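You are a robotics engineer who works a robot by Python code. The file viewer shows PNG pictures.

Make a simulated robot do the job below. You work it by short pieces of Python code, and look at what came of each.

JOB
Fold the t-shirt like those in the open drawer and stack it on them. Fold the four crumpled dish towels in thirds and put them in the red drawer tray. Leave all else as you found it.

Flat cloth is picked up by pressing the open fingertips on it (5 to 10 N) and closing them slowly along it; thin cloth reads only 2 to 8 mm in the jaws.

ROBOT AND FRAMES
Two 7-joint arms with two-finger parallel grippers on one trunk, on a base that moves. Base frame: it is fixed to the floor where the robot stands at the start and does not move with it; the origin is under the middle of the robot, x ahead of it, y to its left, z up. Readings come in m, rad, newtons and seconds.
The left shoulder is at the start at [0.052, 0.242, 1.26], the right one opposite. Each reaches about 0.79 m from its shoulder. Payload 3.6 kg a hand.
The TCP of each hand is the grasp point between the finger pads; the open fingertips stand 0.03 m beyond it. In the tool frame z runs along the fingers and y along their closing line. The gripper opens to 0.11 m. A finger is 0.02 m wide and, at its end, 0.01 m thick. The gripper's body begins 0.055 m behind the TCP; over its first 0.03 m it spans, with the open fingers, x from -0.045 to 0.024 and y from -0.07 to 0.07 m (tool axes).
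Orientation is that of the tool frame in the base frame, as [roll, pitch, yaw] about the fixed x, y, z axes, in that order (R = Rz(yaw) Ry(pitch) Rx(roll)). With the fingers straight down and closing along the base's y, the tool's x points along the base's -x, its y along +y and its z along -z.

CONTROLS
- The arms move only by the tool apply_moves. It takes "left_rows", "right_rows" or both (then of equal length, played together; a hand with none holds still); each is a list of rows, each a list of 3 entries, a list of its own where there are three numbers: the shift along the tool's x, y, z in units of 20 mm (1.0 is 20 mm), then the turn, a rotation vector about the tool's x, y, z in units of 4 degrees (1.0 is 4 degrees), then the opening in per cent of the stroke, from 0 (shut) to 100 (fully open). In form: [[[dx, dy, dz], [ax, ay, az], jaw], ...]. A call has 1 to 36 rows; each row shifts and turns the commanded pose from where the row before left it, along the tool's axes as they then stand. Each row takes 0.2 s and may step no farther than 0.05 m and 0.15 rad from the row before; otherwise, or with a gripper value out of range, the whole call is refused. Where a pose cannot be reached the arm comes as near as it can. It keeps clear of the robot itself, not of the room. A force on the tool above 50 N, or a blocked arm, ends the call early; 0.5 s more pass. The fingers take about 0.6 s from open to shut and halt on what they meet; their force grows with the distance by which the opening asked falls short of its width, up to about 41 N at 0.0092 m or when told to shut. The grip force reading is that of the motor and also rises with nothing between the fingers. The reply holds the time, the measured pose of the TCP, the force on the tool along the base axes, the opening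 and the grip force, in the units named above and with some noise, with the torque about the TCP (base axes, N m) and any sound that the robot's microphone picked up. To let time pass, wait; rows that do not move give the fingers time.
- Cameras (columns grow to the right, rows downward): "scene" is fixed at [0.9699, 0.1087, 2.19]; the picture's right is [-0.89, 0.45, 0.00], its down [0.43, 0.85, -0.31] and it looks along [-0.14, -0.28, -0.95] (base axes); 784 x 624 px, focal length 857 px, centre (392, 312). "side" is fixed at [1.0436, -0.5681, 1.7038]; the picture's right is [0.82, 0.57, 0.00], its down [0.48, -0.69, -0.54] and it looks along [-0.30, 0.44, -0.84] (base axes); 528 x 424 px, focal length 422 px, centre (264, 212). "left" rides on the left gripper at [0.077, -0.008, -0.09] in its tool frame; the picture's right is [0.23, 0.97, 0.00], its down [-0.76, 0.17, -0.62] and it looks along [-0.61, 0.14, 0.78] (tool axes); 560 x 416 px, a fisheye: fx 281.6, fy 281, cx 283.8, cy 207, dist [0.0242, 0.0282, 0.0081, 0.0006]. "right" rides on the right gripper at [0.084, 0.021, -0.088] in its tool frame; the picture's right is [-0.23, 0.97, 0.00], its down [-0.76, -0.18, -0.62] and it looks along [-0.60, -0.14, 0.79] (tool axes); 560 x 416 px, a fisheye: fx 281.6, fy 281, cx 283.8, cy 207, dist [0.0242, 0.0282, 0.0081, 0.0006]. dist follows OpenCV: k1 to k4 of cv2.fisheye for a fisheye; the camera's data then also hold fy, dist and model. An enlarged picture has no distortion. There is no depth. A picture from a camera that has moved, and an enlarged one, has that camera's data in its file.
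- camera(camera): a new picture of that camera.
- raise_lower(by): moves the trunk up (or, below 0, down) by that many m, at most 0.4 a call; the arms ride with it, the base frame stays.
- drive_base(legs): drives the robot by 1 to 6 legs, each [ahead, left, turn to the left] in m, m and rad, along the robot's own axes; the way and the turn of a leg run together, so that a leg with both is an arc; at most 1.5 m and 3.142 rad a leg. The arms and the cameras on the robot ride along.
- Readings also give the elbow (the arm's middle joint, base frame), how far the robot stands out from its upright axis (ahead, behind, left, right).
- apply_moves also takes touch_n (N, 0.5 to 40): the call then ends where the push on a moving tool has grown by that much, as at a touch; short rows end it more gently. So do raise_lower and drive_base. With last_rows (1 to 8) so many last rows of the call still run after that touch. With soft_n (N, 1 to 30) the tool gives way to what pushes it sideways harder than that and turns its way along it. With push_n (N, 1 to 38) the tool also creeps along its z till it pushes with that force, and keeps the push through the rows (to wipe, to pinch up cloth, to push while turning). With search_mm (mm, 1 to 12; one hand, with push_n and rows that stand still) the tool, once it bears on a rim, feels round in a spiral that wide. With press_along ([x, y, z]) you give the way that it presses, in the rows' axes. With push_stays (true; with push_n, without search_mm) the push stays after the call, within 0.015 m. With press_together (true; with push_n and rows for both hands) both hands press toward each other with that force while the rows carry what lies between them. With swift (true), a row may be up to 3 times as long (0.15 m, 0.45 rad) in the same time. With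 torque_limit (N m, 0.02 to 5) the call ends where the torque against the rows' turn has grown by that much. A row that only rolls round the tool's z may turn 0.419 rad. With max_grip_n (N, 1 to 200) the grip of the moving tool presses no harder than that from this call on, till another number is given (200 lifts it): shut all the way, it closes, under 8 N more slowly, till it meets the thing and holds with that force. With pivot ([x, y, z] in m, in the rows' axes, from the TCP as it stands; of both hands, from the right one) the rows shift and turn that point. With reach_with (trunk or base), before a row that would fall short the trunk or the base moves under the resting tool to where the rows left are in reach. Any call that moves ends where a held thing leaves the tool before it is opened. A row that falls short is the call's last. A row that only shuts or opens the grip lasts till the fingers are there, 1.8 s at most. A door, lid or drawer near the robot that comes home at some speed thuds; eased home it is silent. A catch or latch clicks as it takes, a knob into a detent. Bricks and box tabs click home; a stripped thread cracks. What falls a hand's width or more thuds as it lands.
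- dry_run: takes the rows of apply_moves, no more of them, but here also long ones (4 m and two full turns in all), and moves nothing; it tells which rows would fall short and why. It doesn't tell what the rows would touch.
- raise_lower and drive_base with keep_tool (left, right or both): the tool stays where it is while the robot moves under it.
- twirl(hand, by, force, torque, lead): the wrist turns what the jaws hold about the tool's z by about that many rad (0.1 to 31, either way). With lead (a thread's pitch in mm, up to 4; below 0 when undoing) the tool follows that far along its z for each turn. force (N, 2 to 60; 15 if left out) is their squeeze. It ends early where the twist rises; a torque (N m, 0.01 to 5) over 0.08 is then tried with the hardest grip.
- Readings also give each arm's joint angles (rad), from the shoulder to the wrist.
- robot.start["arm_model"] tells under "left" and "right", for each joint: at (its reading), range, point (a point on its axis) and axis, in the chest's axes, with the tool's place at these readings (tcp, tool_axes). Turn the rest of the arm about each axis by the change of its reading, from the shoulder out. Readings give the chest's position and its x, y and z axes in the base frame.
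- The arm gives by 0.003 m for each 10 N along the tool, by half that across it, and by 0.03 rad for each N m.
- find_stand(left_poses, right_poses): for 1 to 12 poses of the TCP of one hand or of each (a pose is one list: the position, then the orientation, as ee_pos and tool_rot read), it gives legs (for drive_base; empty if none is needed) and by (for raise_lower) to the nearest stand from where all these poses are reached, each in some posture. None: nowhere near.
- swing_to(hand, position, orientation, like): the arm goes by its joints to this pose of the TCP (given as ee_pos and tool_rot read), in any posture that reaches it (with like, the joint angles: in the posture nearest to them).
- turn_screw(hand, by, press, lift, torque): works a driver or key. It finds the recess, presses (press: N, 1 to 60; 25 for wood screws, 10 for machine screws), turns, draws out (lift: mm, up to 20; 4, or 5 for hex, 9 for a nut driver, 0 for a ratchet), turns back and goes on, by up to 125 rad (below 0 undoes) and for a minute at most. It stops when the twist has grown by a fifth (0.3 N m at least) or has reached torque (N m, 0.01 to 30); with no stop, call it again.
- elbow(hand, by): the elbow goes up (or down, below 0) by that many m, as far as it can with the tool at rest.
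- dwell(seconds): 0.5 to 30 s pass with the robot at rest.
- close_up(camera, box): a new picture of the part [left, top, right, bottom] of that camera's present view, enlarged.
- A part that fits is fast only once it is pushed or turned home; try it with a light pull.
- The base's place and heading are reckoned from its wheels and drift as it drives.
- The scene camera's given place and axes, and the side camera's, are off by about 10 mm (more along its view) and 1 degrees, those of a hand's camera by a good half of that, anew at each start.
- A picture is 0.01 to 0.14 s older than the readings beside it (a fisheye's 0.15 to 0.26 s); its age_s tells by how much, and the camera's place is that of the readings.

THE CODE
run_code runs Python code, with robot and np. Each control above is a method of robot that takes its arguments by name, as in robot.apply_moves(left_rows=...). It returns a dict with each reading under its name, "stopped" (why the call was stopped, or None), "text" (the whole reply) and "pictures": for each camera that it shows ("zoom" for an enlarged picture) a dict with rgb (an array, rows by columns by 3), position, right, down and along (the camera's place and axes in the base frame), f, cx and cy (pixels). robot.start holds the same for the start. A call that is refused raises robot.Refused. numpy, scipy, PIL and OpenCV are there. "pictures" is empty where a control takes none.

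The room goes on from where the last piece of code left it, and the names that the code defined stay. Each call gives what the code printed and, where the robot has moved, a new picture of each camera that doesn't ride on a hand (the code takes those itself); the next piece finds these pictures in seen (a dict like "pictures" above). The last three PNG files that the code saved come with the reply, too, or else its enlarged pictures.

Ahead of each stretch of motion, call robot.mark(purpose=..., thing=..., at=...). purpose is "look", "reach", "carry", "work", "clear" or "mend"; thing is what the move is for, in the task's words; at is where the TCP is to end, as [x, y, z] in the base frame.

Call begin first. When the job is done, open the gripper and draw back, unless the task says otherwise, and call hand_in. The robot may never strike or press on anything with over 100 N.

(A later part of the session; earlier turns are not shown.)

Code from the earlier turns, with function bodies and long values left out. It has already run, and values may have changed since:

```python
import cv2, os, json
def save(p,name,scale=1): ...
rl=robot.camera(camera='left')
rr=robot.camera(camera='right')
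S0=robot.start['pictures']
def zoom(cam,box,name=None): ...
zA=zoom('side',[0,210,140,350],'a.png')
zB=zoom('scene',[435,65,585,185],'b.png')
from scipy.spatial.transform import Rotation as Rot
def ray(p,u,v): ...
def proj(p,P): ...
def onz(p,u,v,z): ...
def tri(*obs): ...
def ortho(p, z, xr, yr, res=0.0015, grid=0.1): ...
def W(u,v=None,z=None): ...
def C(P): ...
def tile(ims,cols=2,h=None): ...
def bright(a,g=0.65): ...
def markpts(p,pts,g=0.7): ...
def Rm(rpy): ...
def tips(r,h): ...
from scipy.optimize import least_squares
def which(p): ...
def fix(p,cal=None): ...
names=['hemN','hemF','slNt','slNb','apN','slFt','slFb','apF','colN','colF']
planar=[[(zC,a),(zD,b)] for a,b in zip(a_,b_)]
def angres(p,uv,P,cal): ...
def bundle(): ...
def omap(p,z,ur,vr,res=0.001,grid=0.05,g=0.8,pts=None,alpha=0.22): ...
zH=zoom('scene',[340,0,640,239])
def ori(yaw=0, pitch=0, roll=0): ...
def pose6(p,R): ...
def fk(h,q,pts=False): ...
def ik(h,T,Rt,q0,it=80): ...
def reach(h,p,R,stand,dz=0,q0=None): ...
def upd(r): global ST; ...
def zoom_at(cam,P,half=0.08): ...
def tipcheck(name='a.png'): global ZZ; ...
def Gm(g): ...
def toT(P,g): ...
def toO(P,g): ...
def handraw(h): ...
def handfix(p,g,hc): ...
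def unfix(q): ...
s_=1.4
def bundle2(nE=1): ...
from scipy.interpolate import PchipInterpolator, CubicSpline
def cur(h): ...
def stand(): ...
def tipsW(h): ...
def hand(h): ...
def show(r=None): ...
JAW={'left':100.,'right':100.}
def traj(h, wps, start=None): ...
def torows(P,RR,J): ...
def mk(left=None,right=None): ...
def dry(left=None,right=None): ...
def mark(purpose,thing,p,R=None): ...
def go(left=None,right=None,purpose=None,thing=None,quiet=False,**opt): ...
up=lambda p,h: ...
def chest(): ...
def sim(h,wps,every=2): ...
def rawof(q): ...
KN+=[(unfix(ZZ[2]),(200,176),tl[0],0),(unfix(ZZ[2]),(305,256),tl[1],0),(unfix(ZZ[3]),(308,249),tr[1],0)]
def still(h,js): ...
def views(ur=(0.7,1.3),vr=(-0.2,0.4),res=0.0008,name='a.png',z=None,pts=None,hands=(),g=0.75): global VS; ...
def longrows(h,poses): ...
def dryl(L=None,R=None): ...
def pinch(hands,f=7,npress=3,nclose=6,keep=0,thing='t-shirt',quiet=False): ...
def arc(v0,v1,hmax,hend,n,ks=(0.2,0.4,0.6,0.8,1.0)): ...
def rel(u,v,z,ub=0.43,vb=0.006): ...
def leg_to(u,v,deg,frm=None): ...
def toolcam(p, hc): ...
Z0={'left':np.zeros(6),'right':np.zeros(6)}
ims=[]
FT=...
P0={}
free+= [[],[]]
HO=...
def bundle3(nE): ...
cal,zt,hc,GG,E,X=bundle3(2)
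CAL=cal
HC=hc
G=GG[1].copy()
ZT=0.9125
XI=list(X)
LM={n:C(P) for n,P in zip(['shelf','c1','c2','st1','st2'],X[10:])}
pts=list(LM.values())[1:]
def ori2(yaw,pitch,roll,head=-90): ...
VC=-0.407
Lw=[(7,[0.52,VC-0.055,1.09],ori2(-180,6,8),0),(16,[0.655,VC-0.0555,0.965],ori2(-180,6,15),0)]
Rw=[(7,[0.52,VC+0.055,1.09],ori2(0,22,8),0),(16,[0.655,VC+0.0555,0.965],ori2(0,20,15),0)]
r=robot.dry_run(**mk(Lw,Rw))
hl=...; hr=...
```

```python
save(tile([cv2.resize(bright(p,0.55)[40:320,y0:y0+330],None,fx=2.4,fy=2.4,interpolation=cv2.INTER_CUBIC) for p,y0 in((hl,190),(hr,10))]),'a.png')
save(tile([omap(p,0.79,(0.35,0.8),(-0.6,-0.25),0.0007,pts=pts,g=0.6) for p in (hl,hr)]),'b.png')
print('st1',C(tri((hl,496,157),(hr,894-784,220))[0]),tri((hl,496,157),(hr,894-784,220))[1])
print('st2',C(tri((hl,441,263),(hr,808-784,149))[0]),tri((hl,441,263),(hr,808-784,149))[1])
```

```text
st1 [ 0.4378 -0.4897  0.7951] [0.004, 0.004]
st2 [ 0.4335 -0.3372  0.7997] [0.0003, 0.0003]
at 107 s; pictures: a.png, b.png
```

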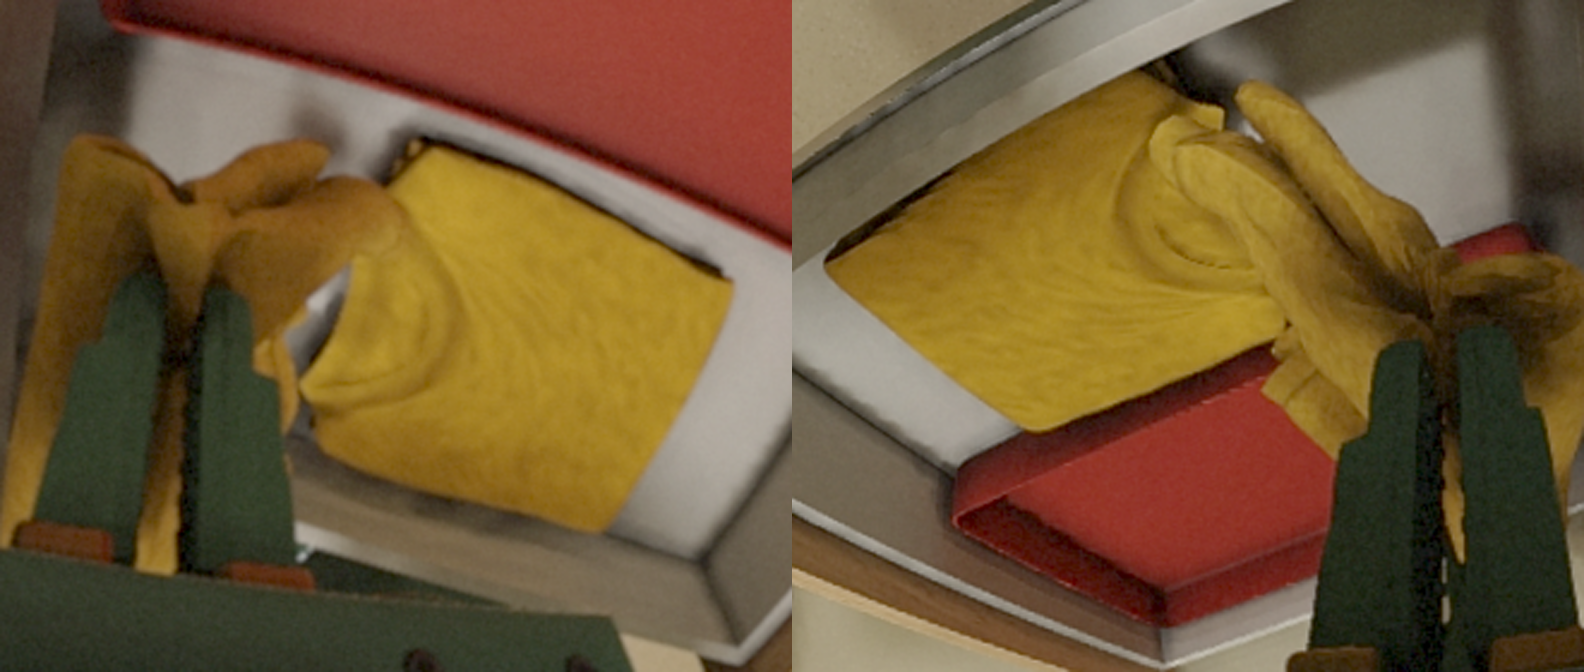

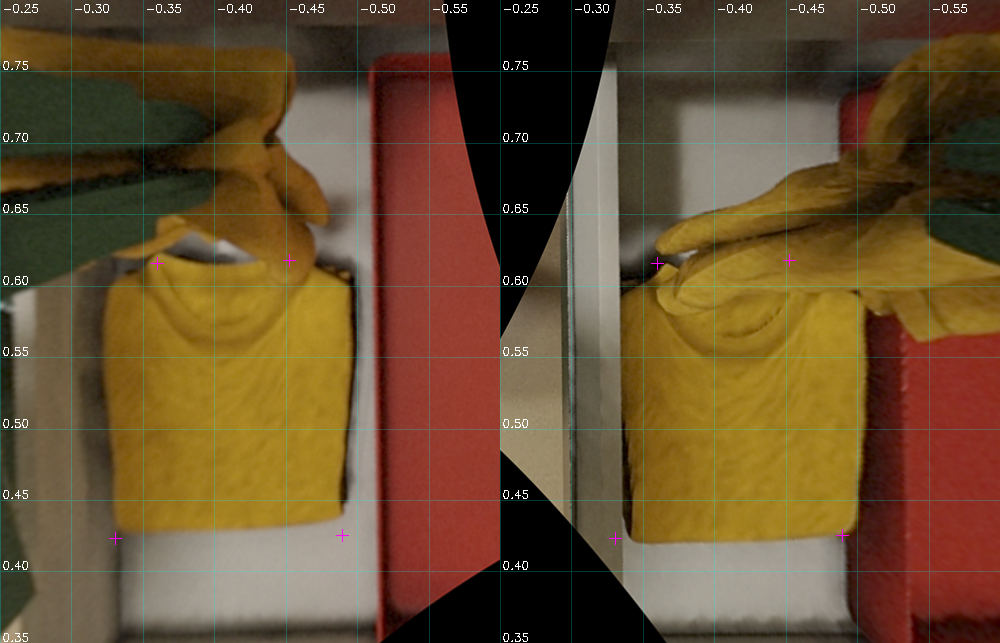

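```python
VC=-0.412
path=[(3,0.68,0.935),(5,0.68,0.913),(8,0.63,0.912),(12,0.565,0.885),(15,0.525,0.853),(18,0.50,0.826)]
Lw=[(t,[u,VC-0.0555,z],ori2(-180,6-3*t/18,15),0) for t,u,z in path]
Rw=[(t,[u,VC+0.0555,z],ori2(0,20-4*t/18,15),0) for t,u,z in path]
r=robot.dry_run(**mk(Lw,Rw));print(r['text'])
def drawerlook(name='a.png',ctr=(0.52,-0.41,0.81),half=0.17,hands=('left','right')):
    global DV
    DV=[hand(h) for h in hands]+[zoom_at('side',W(*ctr),half),zoom_at('scene',W(*ctr),half)]
    ims=[cv2.resize(bright(p,0.55),(728,560)) for p in DV]
    save(tile(ims),name)
if 'every row' in r['text']:
    go(Lw,Rw,'carry','t-shirt')
    drawerlook()
```

```text
right hand would fall short: row 1, 2, 4 (row 1: joint 2, 5 at its end (1 is at the shoulder); short by 0.017 m and 0.0 rad; another posture of the arm reaches the last pose; with reach_with the robot looks for a place from which the rows are in reach)
at 108 s; pictures: scene, side
```

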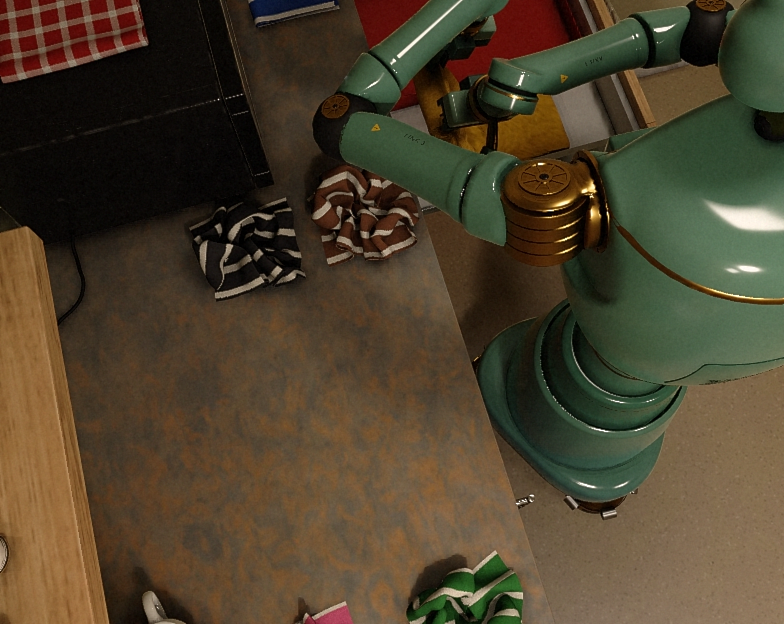

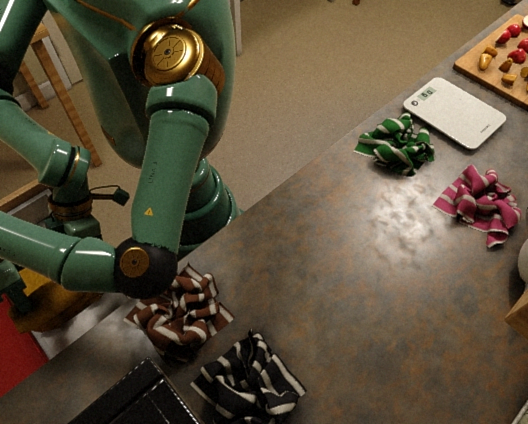

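```python
done=False
for um in (0.678,0.668,0.657):
  for pr,ro in ((14,15),(14,20),(10,15),(20,22),(10,22),(16,10)):
    path=[(3,um,0.937),(5,um,0.913),(8,0.625,0.912),(12,0.565,0.885),(15,0.525,0.853),(18,0.50,0.826)]
    Lw=[(t,[u,VC-0.0555,z],ori2(-180,2,15),0) for t,u,z in path]
    Rw=[(t,[u,VC+0.0555,z],ori2(0,pr+(16-pr)*max(0,t-5)/13,ro+(15-ro)*max(0,t-5)/13),0) for t,u,z in path]
    r=robot.dry_run(**mk(Lw,Rw));print(um,pr,ro,r['text'][:130])
    if 'every row' in r['text']: done=True;break
  if done: break
if done:
    go(Lw,Rw,'carry','t-shirt')
    drawerlook()
```

```text
0.678 14 15 right hand would fall short: row 1, 2, 4 (row 1: joint 2, 5 at its end (1 is at the shoulder); short by 0.016 m and 0.035 rad; ano
0.678 14 20 right hand would fall short: row 1 (row 1: joint 2, 5 at its end (1 is at the shoulder); short by 0.015 m and 0.035 rad; another p
0.678 10 15 right hand would fall short: row 1, 2, 3 (row 1: joint 2, 5 at its end (1 is at the shoulder); short by 0.016 m and 0.052 rad; ano
0.678 20 22 right hand would fall short: row 1 (row 1: joint 2, 5 at its end (1 is at the shoulder); short by 0.015 m and 0.035 rad; another p
0.678 10 22 right hand would fall short: row 1 (row 1: joint 2, 5 at its end (1 is at the shoulder); short by 0.009 m and 0.035 rad; another p
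0.678 16 10 right hand would fall short: row 1, 2, 3 (row 1: joint 2, 5 at its end (1 is at the shoulder); short by 0.016 m and 0.035 rad; ano
0.668 14 15 right hand would fall short: row 1, 2 (row 1: joint 2, 5 at its end (1 is at the shoulder); short by 0.012 m and 0.035 rad; anothe
0.668 14 20 every row is in reach
t 112.8 stopped: None stand [  0.406   0.018 -91.824] chest z 1.2613
  left tip [ 0.4987 -0.4678  0.8256] dir [ 0.26 -0.03 -0.97] x [-0.01 -1.    0.03] open 0.0064 grip 29.0 F [0.4 1.1 1.2] elb [ 0.66 -0.31  1.08] q [ 1.   0.2 -1.3  1.3  1.5 -2.1 -1.4]
  right tip [ 0.5005 -0.3566  0.826 ] dir [ 0.26 -0.27 -0.93] x [ 0.04  0.96 -0.27] open 0.006 grip 28.4 F [ 0.1 -0.3  1. ] elb [ 0.16 -0.29  1.13] q [ 1.3  0.  -2.   1.7 -2.7  1.2 -1.6]
at 113 s; pictures: scene, side, a.png
```

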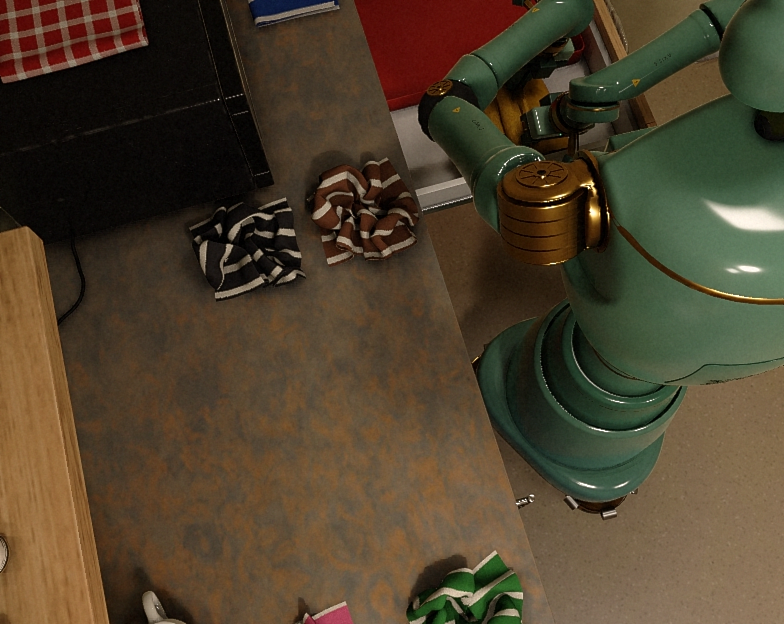

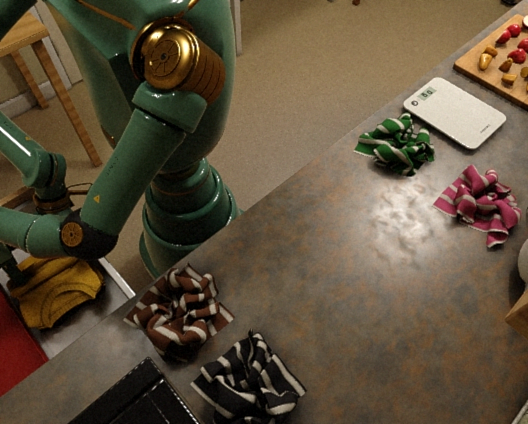

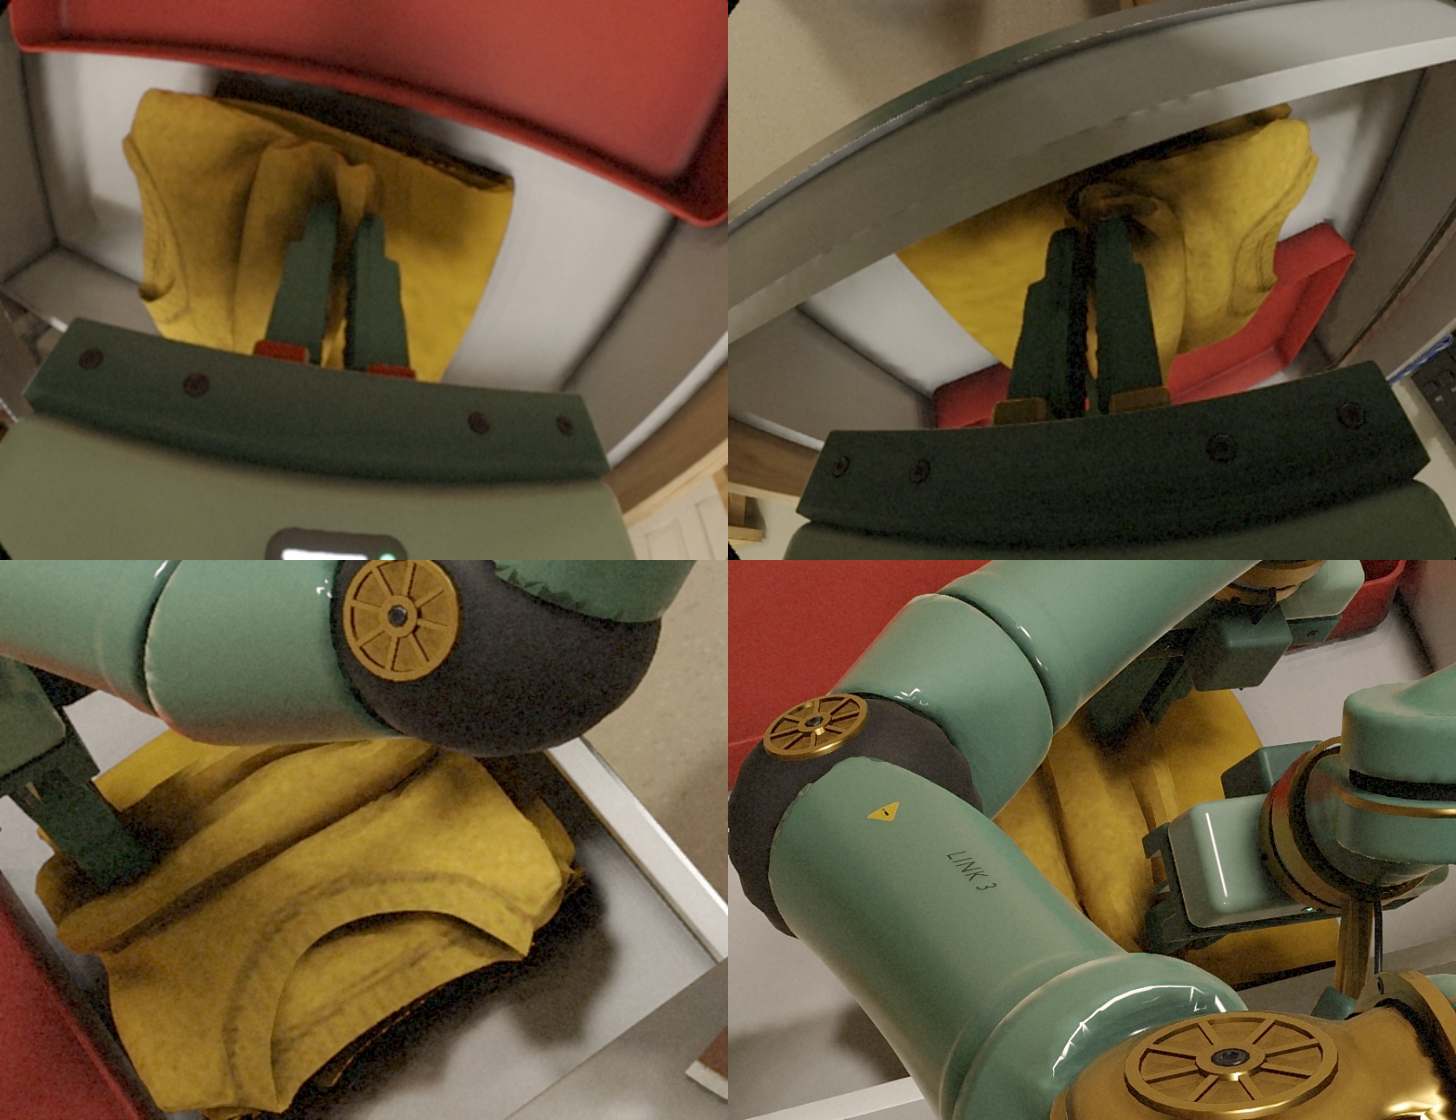

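```python
save(tile([omap(DV[2],0.812,(0.38,0.7),(-0.56,-0.27),0.0005,pts=pts,g=0.55),omap(zA,0.792,(0.38,0.7),(-0.56,-0.27),0.0005,pts=pts,g=0.55),omap(DV[0],0.812,(0.38,0.7),(-0.56,-0.27),0.0005,pts=pts,g=0.55),omap(DV[1],0.812,(0.38,0.7),(-0.56,-0.27),0.0005,pts=pts,g=0.55)]),'a.png')
```

```text
at 113 s; pictures: a.png
```

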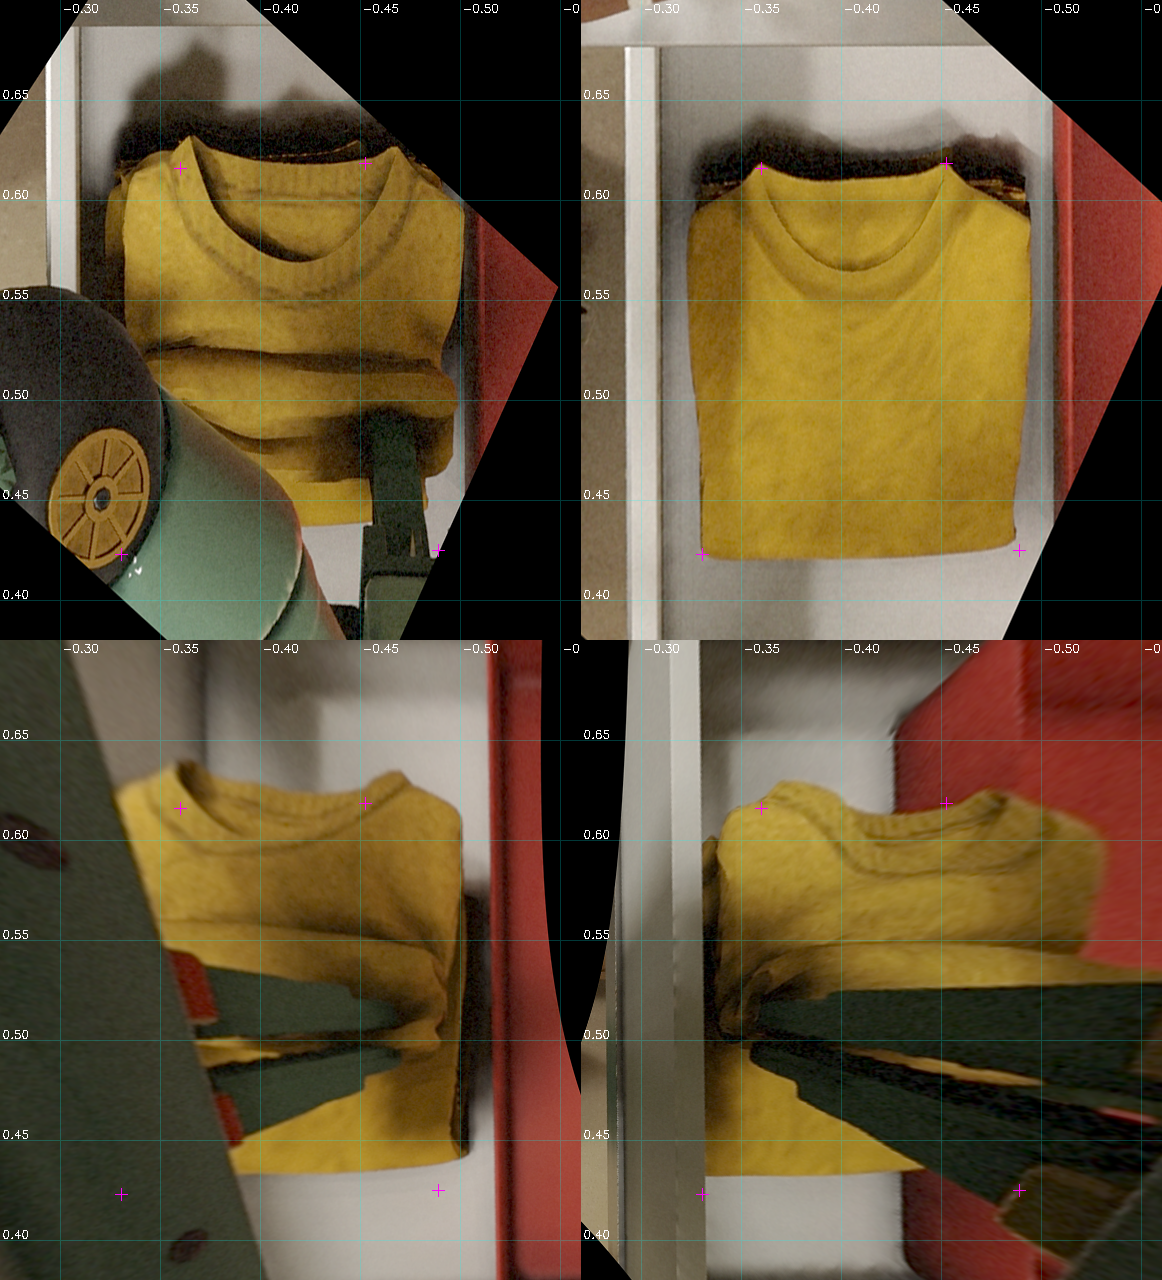

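```python
VC=-0.405
done=False
for ro,pr in ((30,12),(28,8),(24,12),(20,12)):
    Lw=[(4,[0.488,VC-0.0555,0.828],ori2(-180,2,30),0),(6,[0.484,VC-0.0555,0.828],None,0.028),(12,[0.425,VC-0.0555,0.824],ori2(-180,2,15),0.03),(16,[0.42,VC-0.0555,0.88],ori2(-180,2,8),0.03)]
    Rw=[(4,[0.489,VC+0.0555,0.828],ori2(0,pr,ro),0),(6,[0.485,VC+0.0555,0.828],None,0.028),(12,[0.425,VC+0.0555,0.824],ori2(0,14,13),0.03),(16,[0.42,VC+0.0555,0.88],ori2(0,14,8),0.03)]
    r=robot.dry_run(**mk(Lw,Rw));print(ro,pr,r['text'][:130])
    if 'every row' in r['text']: done=True;break
if done:
    go(Lw,Rw,'clear','t-shirt')
    drawerlook()
```

```text
30 12 every row is in reach
t 116.5 stopped: None stand [  0.406   0.018 -91.824] chest z 1.2606
  left tip [ 0.4202 -0.4606  0.8799] dir [ 0.14 -0.03 -0.99] x [ 0.   -1.    0.03] open 0.0292 grip 0.1 F [-0.1  0.4  1.1] elb [ 0.63 -0.32  1.1 ] q [ 1.1  0.1 -1.3  1.3  1.6 -2.2 -1.2]
  right tip [ 0.4199 -0.3498  0.8804] dir [ 0.14 -0.24 -0.96] x [ 0.01  0.97 -0.24] open 0.0304 grip 0.0 F [ 0.1  0.1 -0.3] elb [ 0.1  -0.3   1.19] q [ 1.5  0.2 -2.   2.  -2.6  1.4 -1.6]
at 117 s; pictures: scene, side, a.png
```

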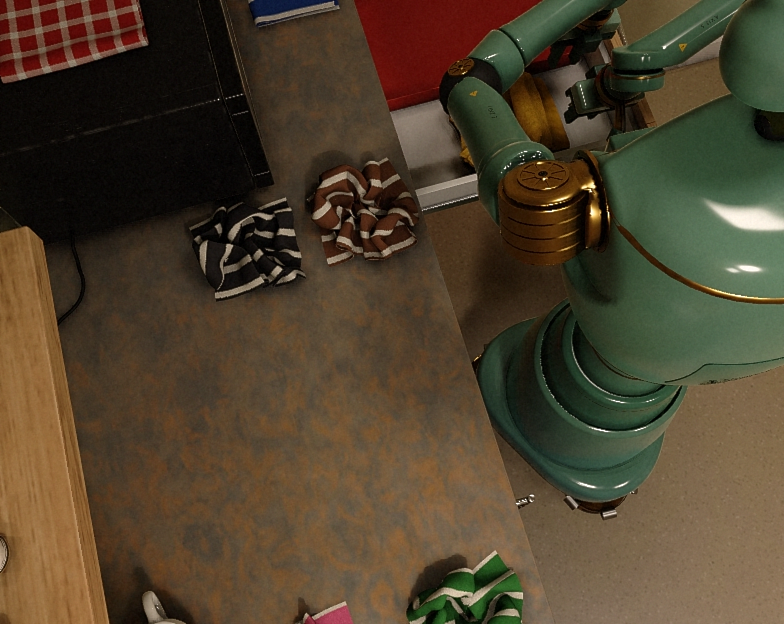

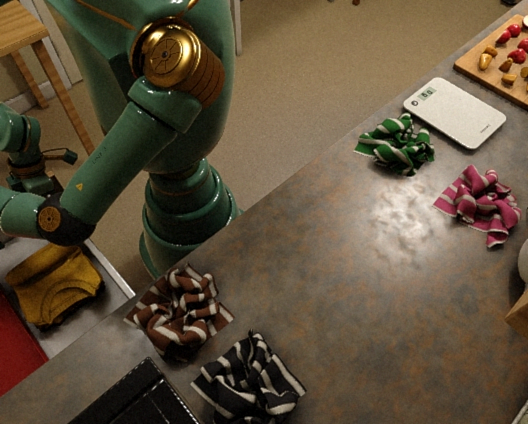

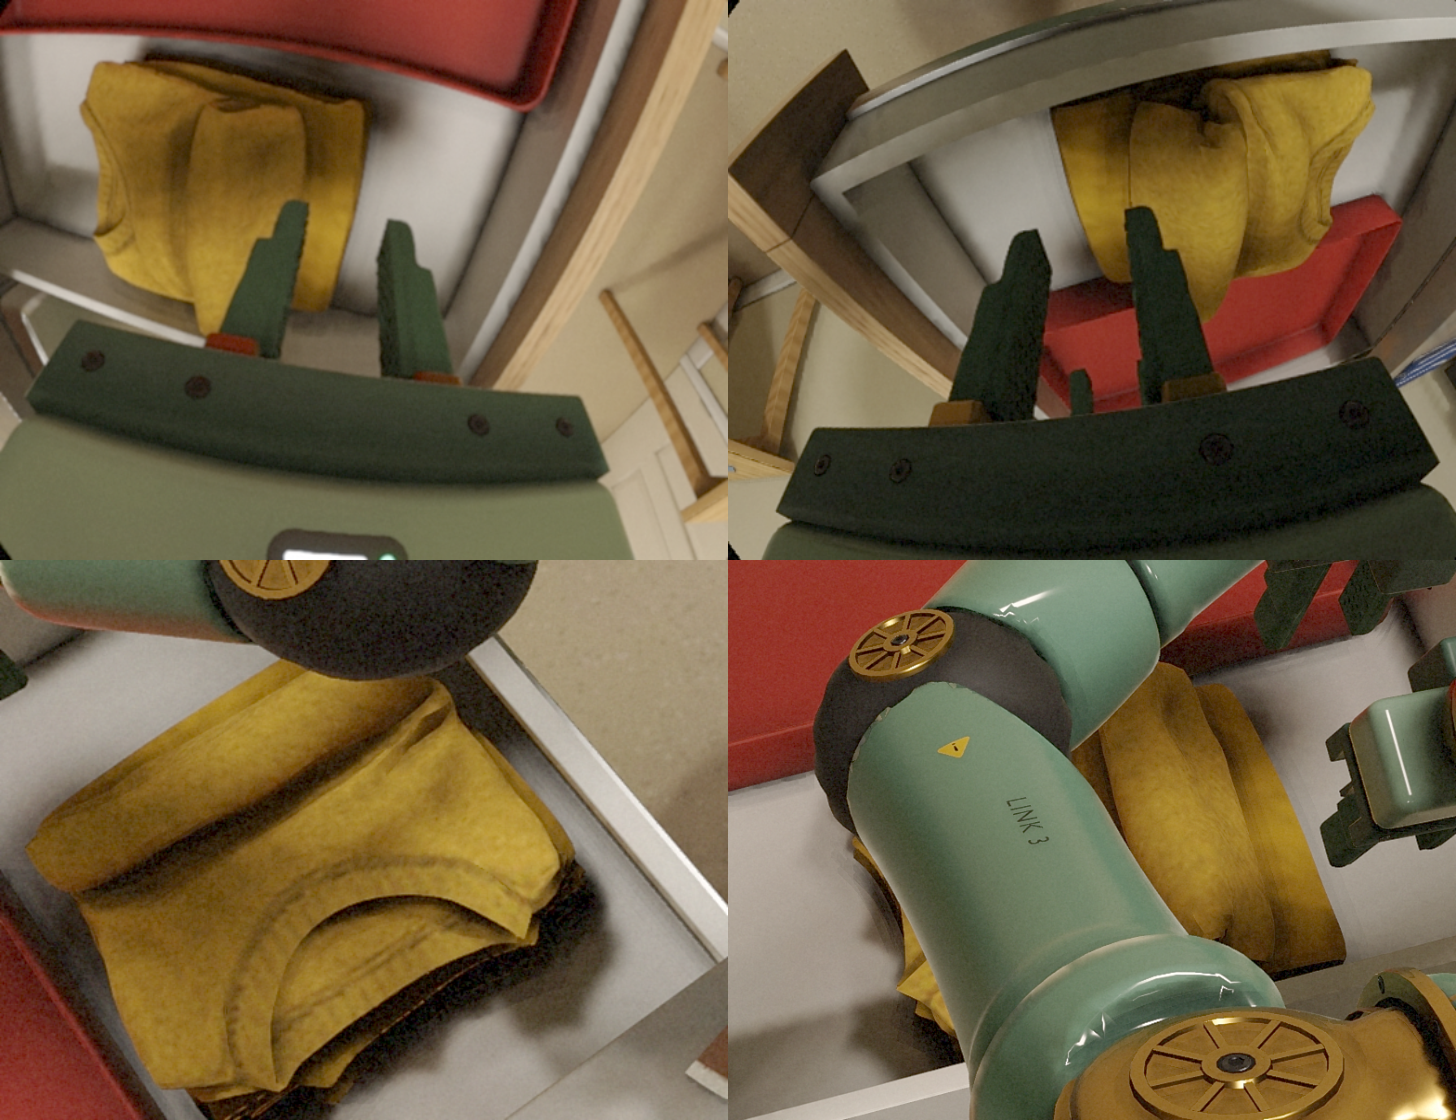

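```python
def crop(p,P,hw,scale,g=0.5):
    q=proj(p,P); im=bright(p,g); M=np.array([[scale,0,-(q[0]-hw)*scale],[0,scale,-(q[1]-hw*0.75)*scale]])
    return cv2.warpAffine(im,M,(int(2*hw*scale),int(1.5*hw*scale)),flags=cv2.INTER_CUBIC)
a=zoom_at('side',W(0.5,-0.41,0.82),0.1);b=zoom_at('scene',W(0.48,-0.41,0.82),0.1)
save(tile([crop(DV[0],W(0.5,-0.44,0.82),110,3.5),crop(DV[1],W(0.5,-0.38,0.82),110,3.5),cv2.resize(bright(a,0.5),(770,577)),cv2.resize(bright(b,0.5),(770,577))]),'a.png')
for nm,l,r_ in (('rollR',(200/1.3,335/1.346),((1212-728)/1.3,92/1.346)),('rollL',(205/1.3,110/1.346),((1207-728)/1.3,318/1.346))):
    X_,e=tri((DV[0],*l),(DV[1],*r_)); print(nm,C(X_),e)
```

```text
rollR [ 0.5017 -0.3284  0.8399] [0.0116, 0.0116]
rollL [ 0.4926 -0.4877  0.8523] [0.0058, 0.0058]
at 117 s; pictures: a.png
```

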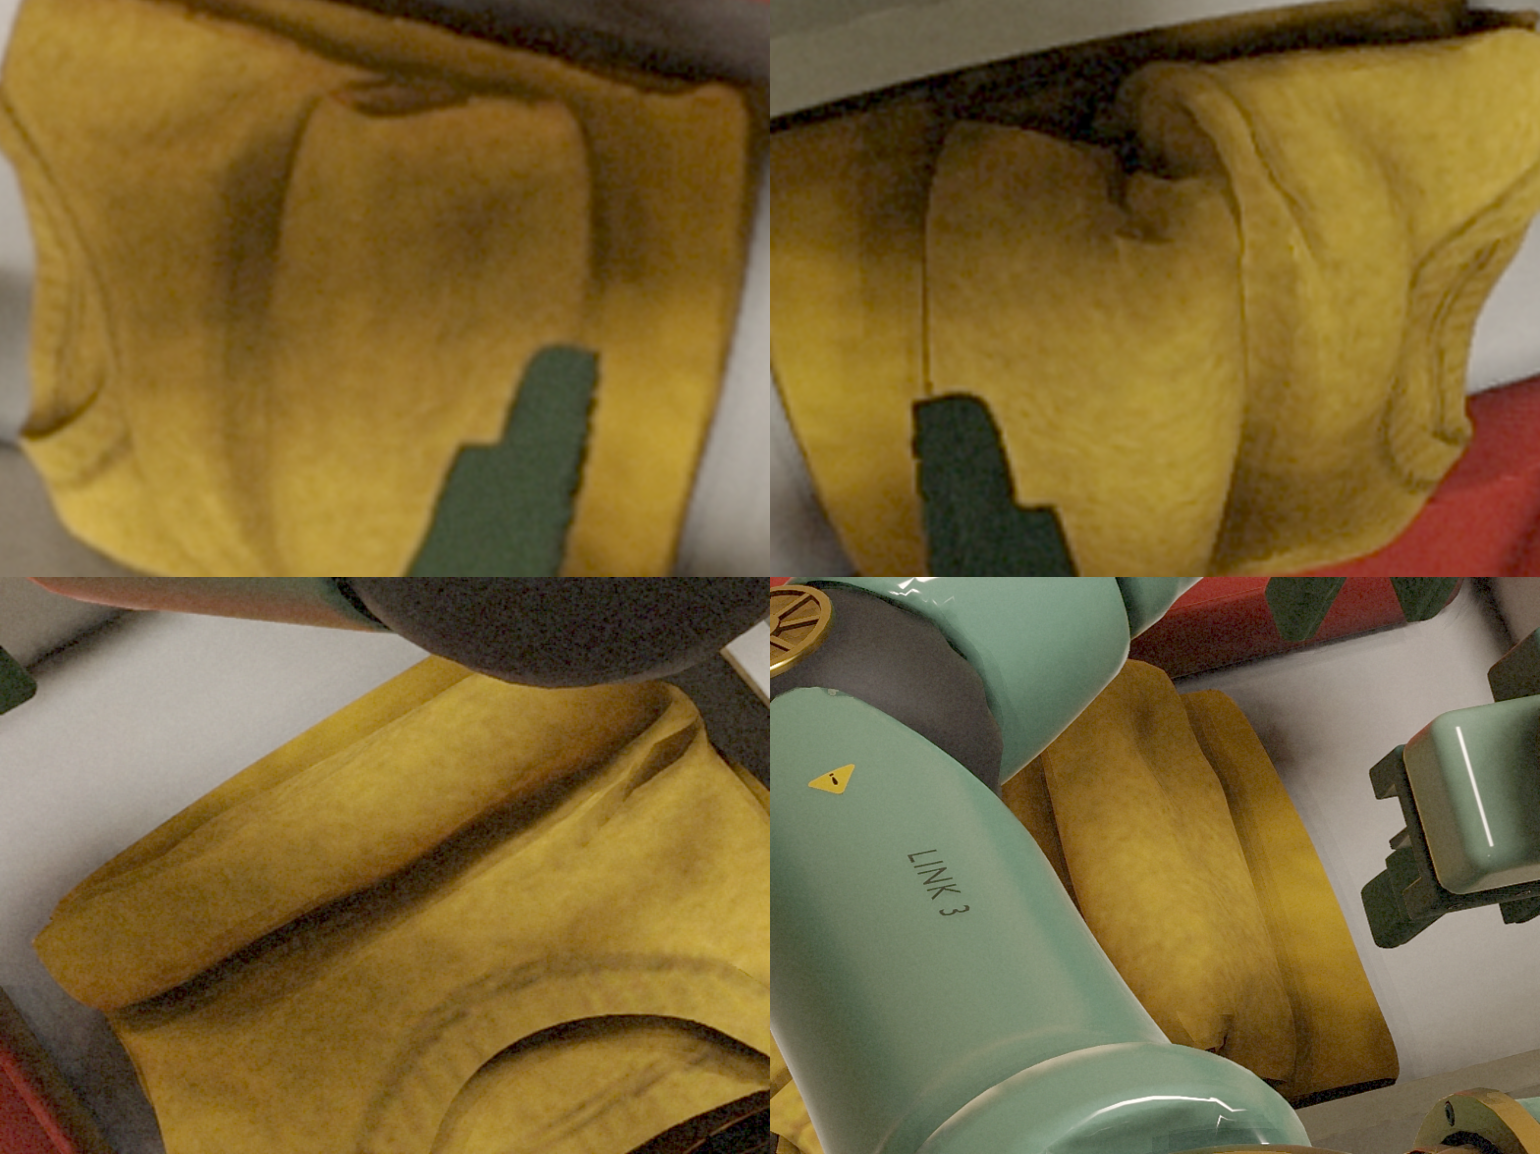

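```python
vl,vr=VC-0.047,VC+0.047
Lw=[(6,[0.52,vl,0.872],ori2(-180,-3,4),0.004),(10,[0.532,vl,0.82],ori2(-180,-3,0),0.004),(14,[0.49,vl,0.818],None,None),(19,[0.435,vl,0.82],ori2(-180,-3,6),None),(23,[0.425,vl,0.88],None,None)]
Rw=[(6,[0.52,vr,0.872],ori2(0,16,4),0.004),(10,[0.532,vr,0.82],ori2(0,17,0),0.004),(14,[0.49,vr,0.818],None,None),(19,[0.435,vr,0.82],ori2(0,17,6),None),(23,[0.425,vr,0.88],None,None)]
r=robot.dry_run(**mk(Lw,Rw));print(r['text'][:200])
if 'every row' in r['text']:
    go(Lw,Rw,'work','t-shirt')
    drawerlook()
```

```text
every row is in reach
t 121.6 stopped: None stand [  0.406   0.018 -91.824] chest z 1.2606
  left tip [ 0.4256 -0.4517  0.8799] dir [ 0.1   0.05 -0.99] x [ 0.   -1.   -0.05] open 0.0032 grip 0.0 F [-0.3  0.4  1. ] elb [ 0.63 -0.32  1.09] q [ 1.1  0.1 -1.2  1.3  1.7 -2.2 -1.3]
  right tip [ 0.4243 -0.3583  0.8799] dir [ 0.1  -0.29 -0.95] x [ 0.02  0.96 -0.29] open 0.004 grip 0.0 F [0.4 0.3 0. ] elb [ 0.12 -0.31  1.2 ] q [ 1.5  0.1 -2.   1.9 -2.6  1.4 -1.6]
at 122 s; pictures: scene, side, a.png
```

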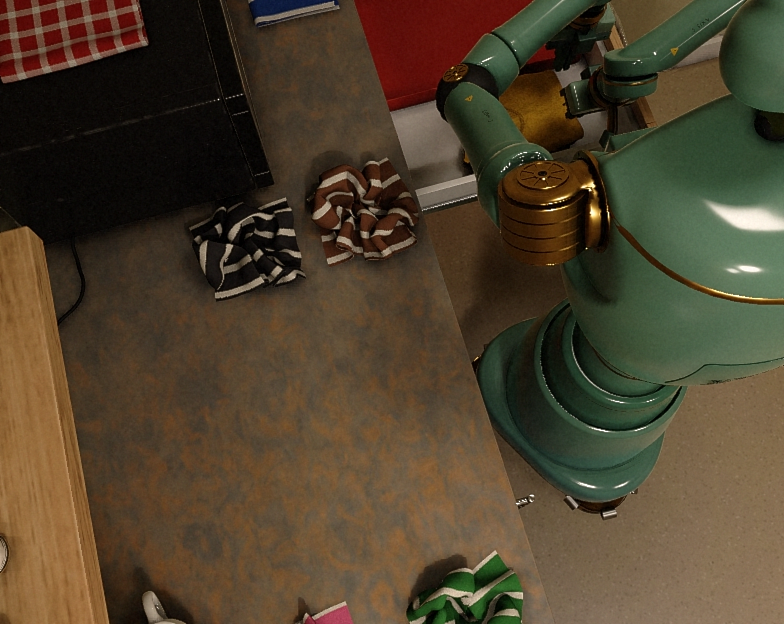

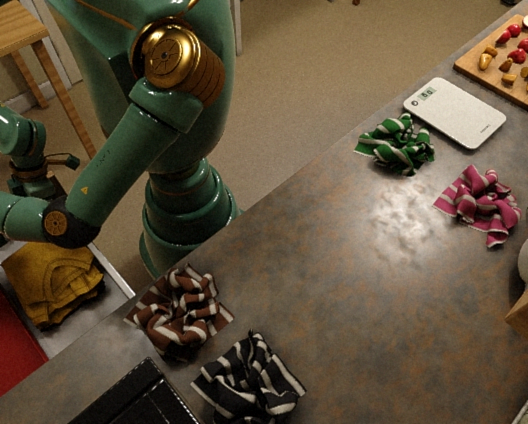

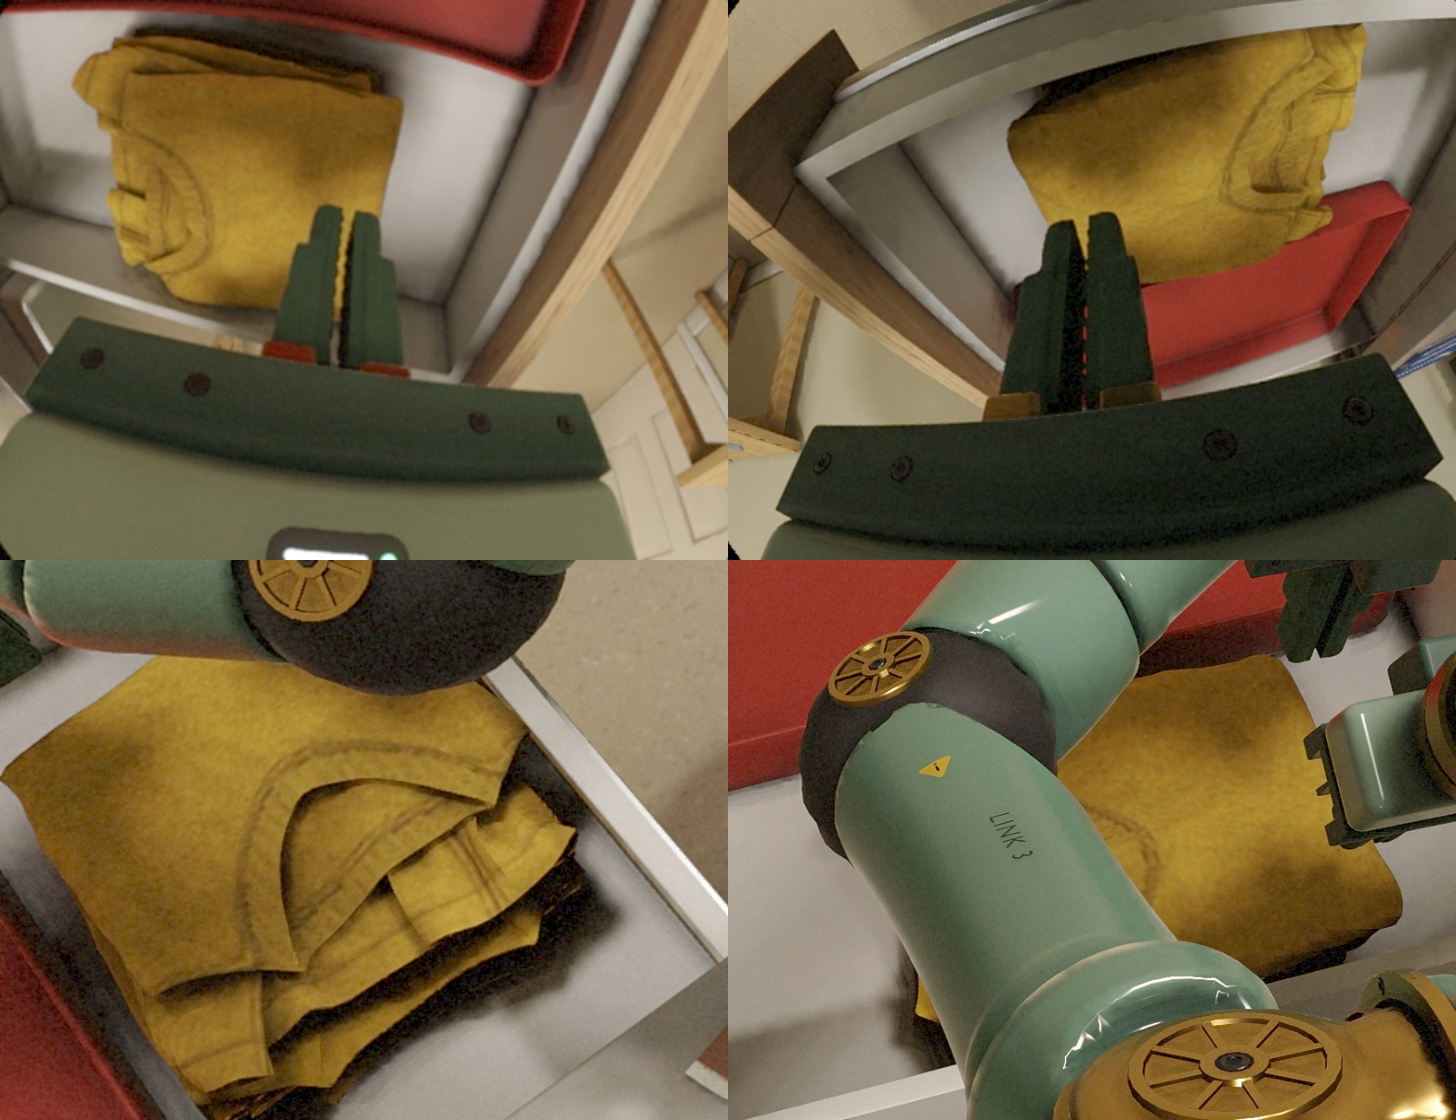

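```python
save(tile([omap(DV[2],0.812,(0.36,0.68),(-0.56,-0.27),0.0005,pts=pts,g=0.55),omap(DV[3],0.812,(0.36,0.68),(-0.56,-0.27),0.0005,pts=pts,g=0.55),omap(DV[0],0.812,(0.36,0.68),(-0.56,-0.27),0.0005,pts=pts,g=0.55),omap(DV[1],0.812,(0.36,0.68),(-0.56,-0.27),0.0005,pts=pts,g=0.55)]),'a.png')
```

```text
at 122 s; pictures: a.png
```

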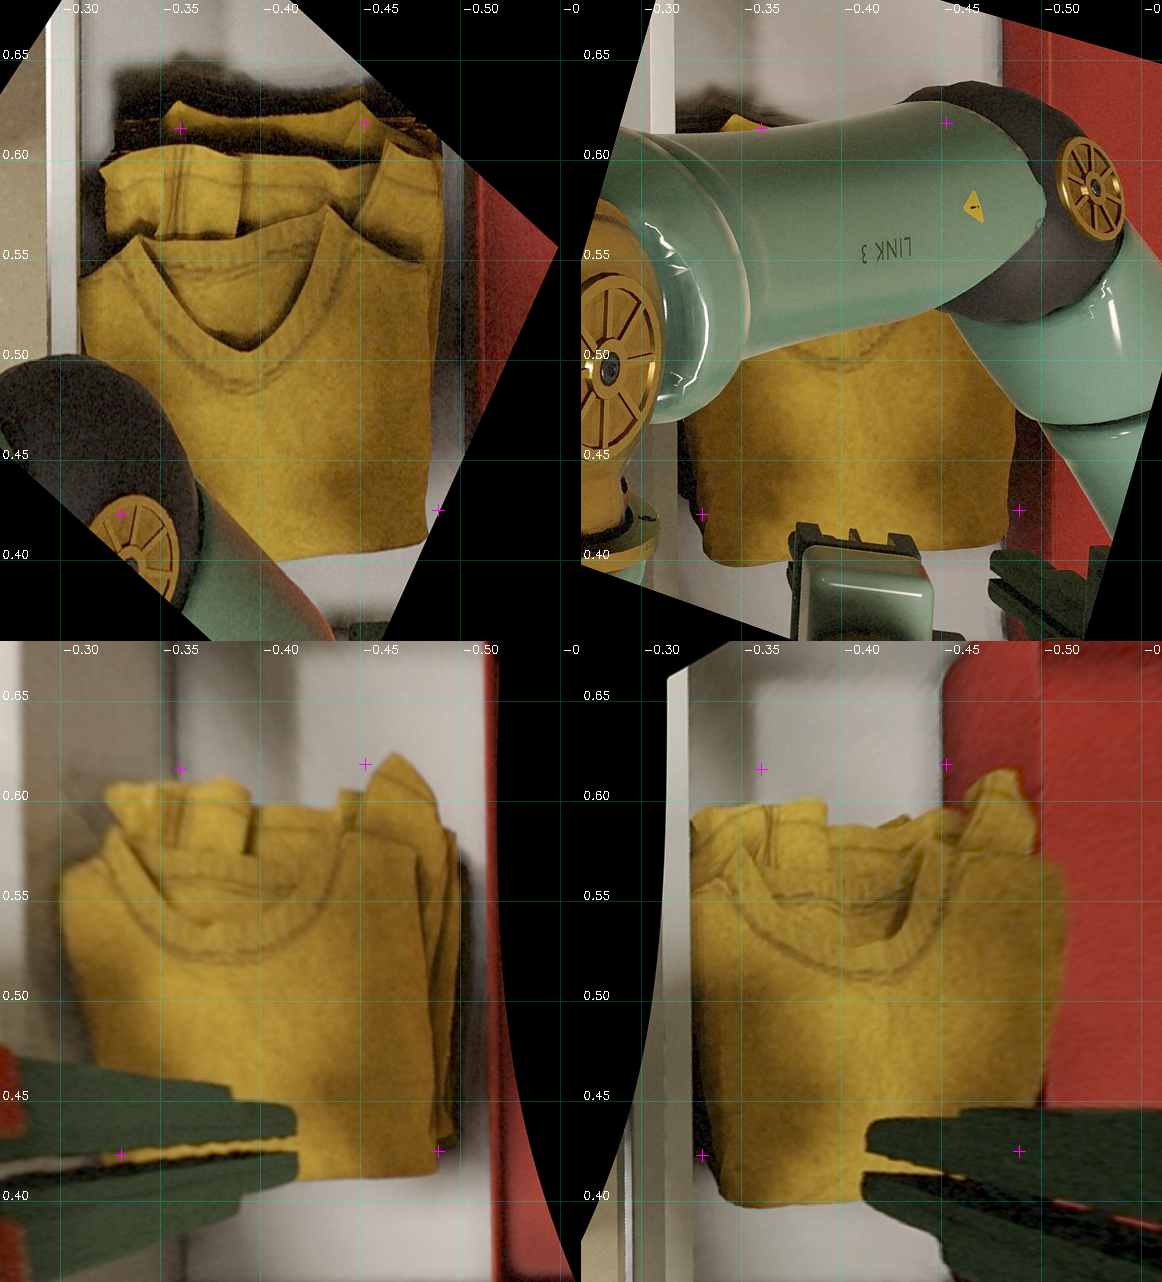

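```python
Lw=[(5,[0.52,-0.45,0.86],ori2(-180,-5,0),0.004),(8,[0.532,-0.45,0.818],None,None)]
Rw=[(5,[0.51,-0.348,0.86],ori2(0,14,0),0.004),(8,[0.52,-0.348,0.818],None,None)]
go(Lw,Rw,'mend','t-shirt')
def slide(moves,f,n=6,npress=4,purpose='work',thing='t-shirt'):
    kw={}
    for h,d in moves.items():
        p,R=cur(h); dt=R.T@W(np.array([d[0],d[1],0.])); 
        s=np.diff(PchipInterpolator([0,1,n-1,n],[0,0.5/n,1-0.5/n,1])(np.arange(n+1)))
        kw[h+'_rows']=still(h,[JAW[h]]*npress)+[[[float(x) for x in dt*k/0.02],[0,0,0],JAW[h]] for k in s]
        mark(purpose,thing,p+np.array([d[0],d[1],0]),R)
    r=upd(robot.apply_moves(**kw,push_n=f)); show(r); return r
slide({'left':(0.037,-0.014),'right':(0.046,-0.014)},2.5,purpose='mend')
drawerlook()
save(tile([omap(DV[2],0.816,(0.36,0.68),(-0.56,-0.27),0.0005,pts=pts,g=0.55),omap(DV[3],0.816,(0.36,0.68),(-0.56,-0.27),0.0005,pts=pts,g=0.55)]),'b.png')
```

```text
t 123.8 stopped: None stand [  0.406   0.018 -91.824] chest z 1.2598
  left tip [ 0.5324 -0.4505  0.8177] dir [ 0.    0.09 -1.  ] x [ 0.   -1.   -0.09] open 0.0032 grip 0.1 F [-0.4  0.4  1.1] elb [ 0.73 -0.28  1.06] q [ 0.9  0.4 -1.1  1.4  1.6 -2.  -1.6]
  right tip [ 0.5206 -0.3477  0.817 ] dir [-0.   -0.25 -0.97] x [-0.01  0.97 -0.25] open 0.004 grip 0.1 F [0.2 0.3 0.2] elb [ 0.24 -0.29  1.15] q [ 1.3 -0.3 -2.   1.4 -2.5  1.4 -1.7]
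t 126.2 stopped: None stand [  0.406   0.018 -91.824] chest z 1.2598
  left tip [ 0.5685 -0.4639  0.8146] dir [ 0.    0.09 -1.  ] x [-0.   -1.   -0.09] open 0.0032 grip 0.0 F [-0.3  0.5  1.1] elb [ 0.74 -0.27  1.06] q [ 0.9  0.5 -1.1  1.4  1.6 -2.  -1.7]
  right tip [ 0.5665 -0.3622  0.811 ] dir [-0.01 -0.24 -0.97] x [-0.01  0.97 -0.24] open 0.004 grip 0.0 F [-0.2  0.3  0.6] elb [ 0.29 -0.27  1.14] q [ 1.3 -0.4 -2.   1.1 -2.4  1.4 -1.8]
at 126 s; pictures: scene, side, a.png, b.png
```

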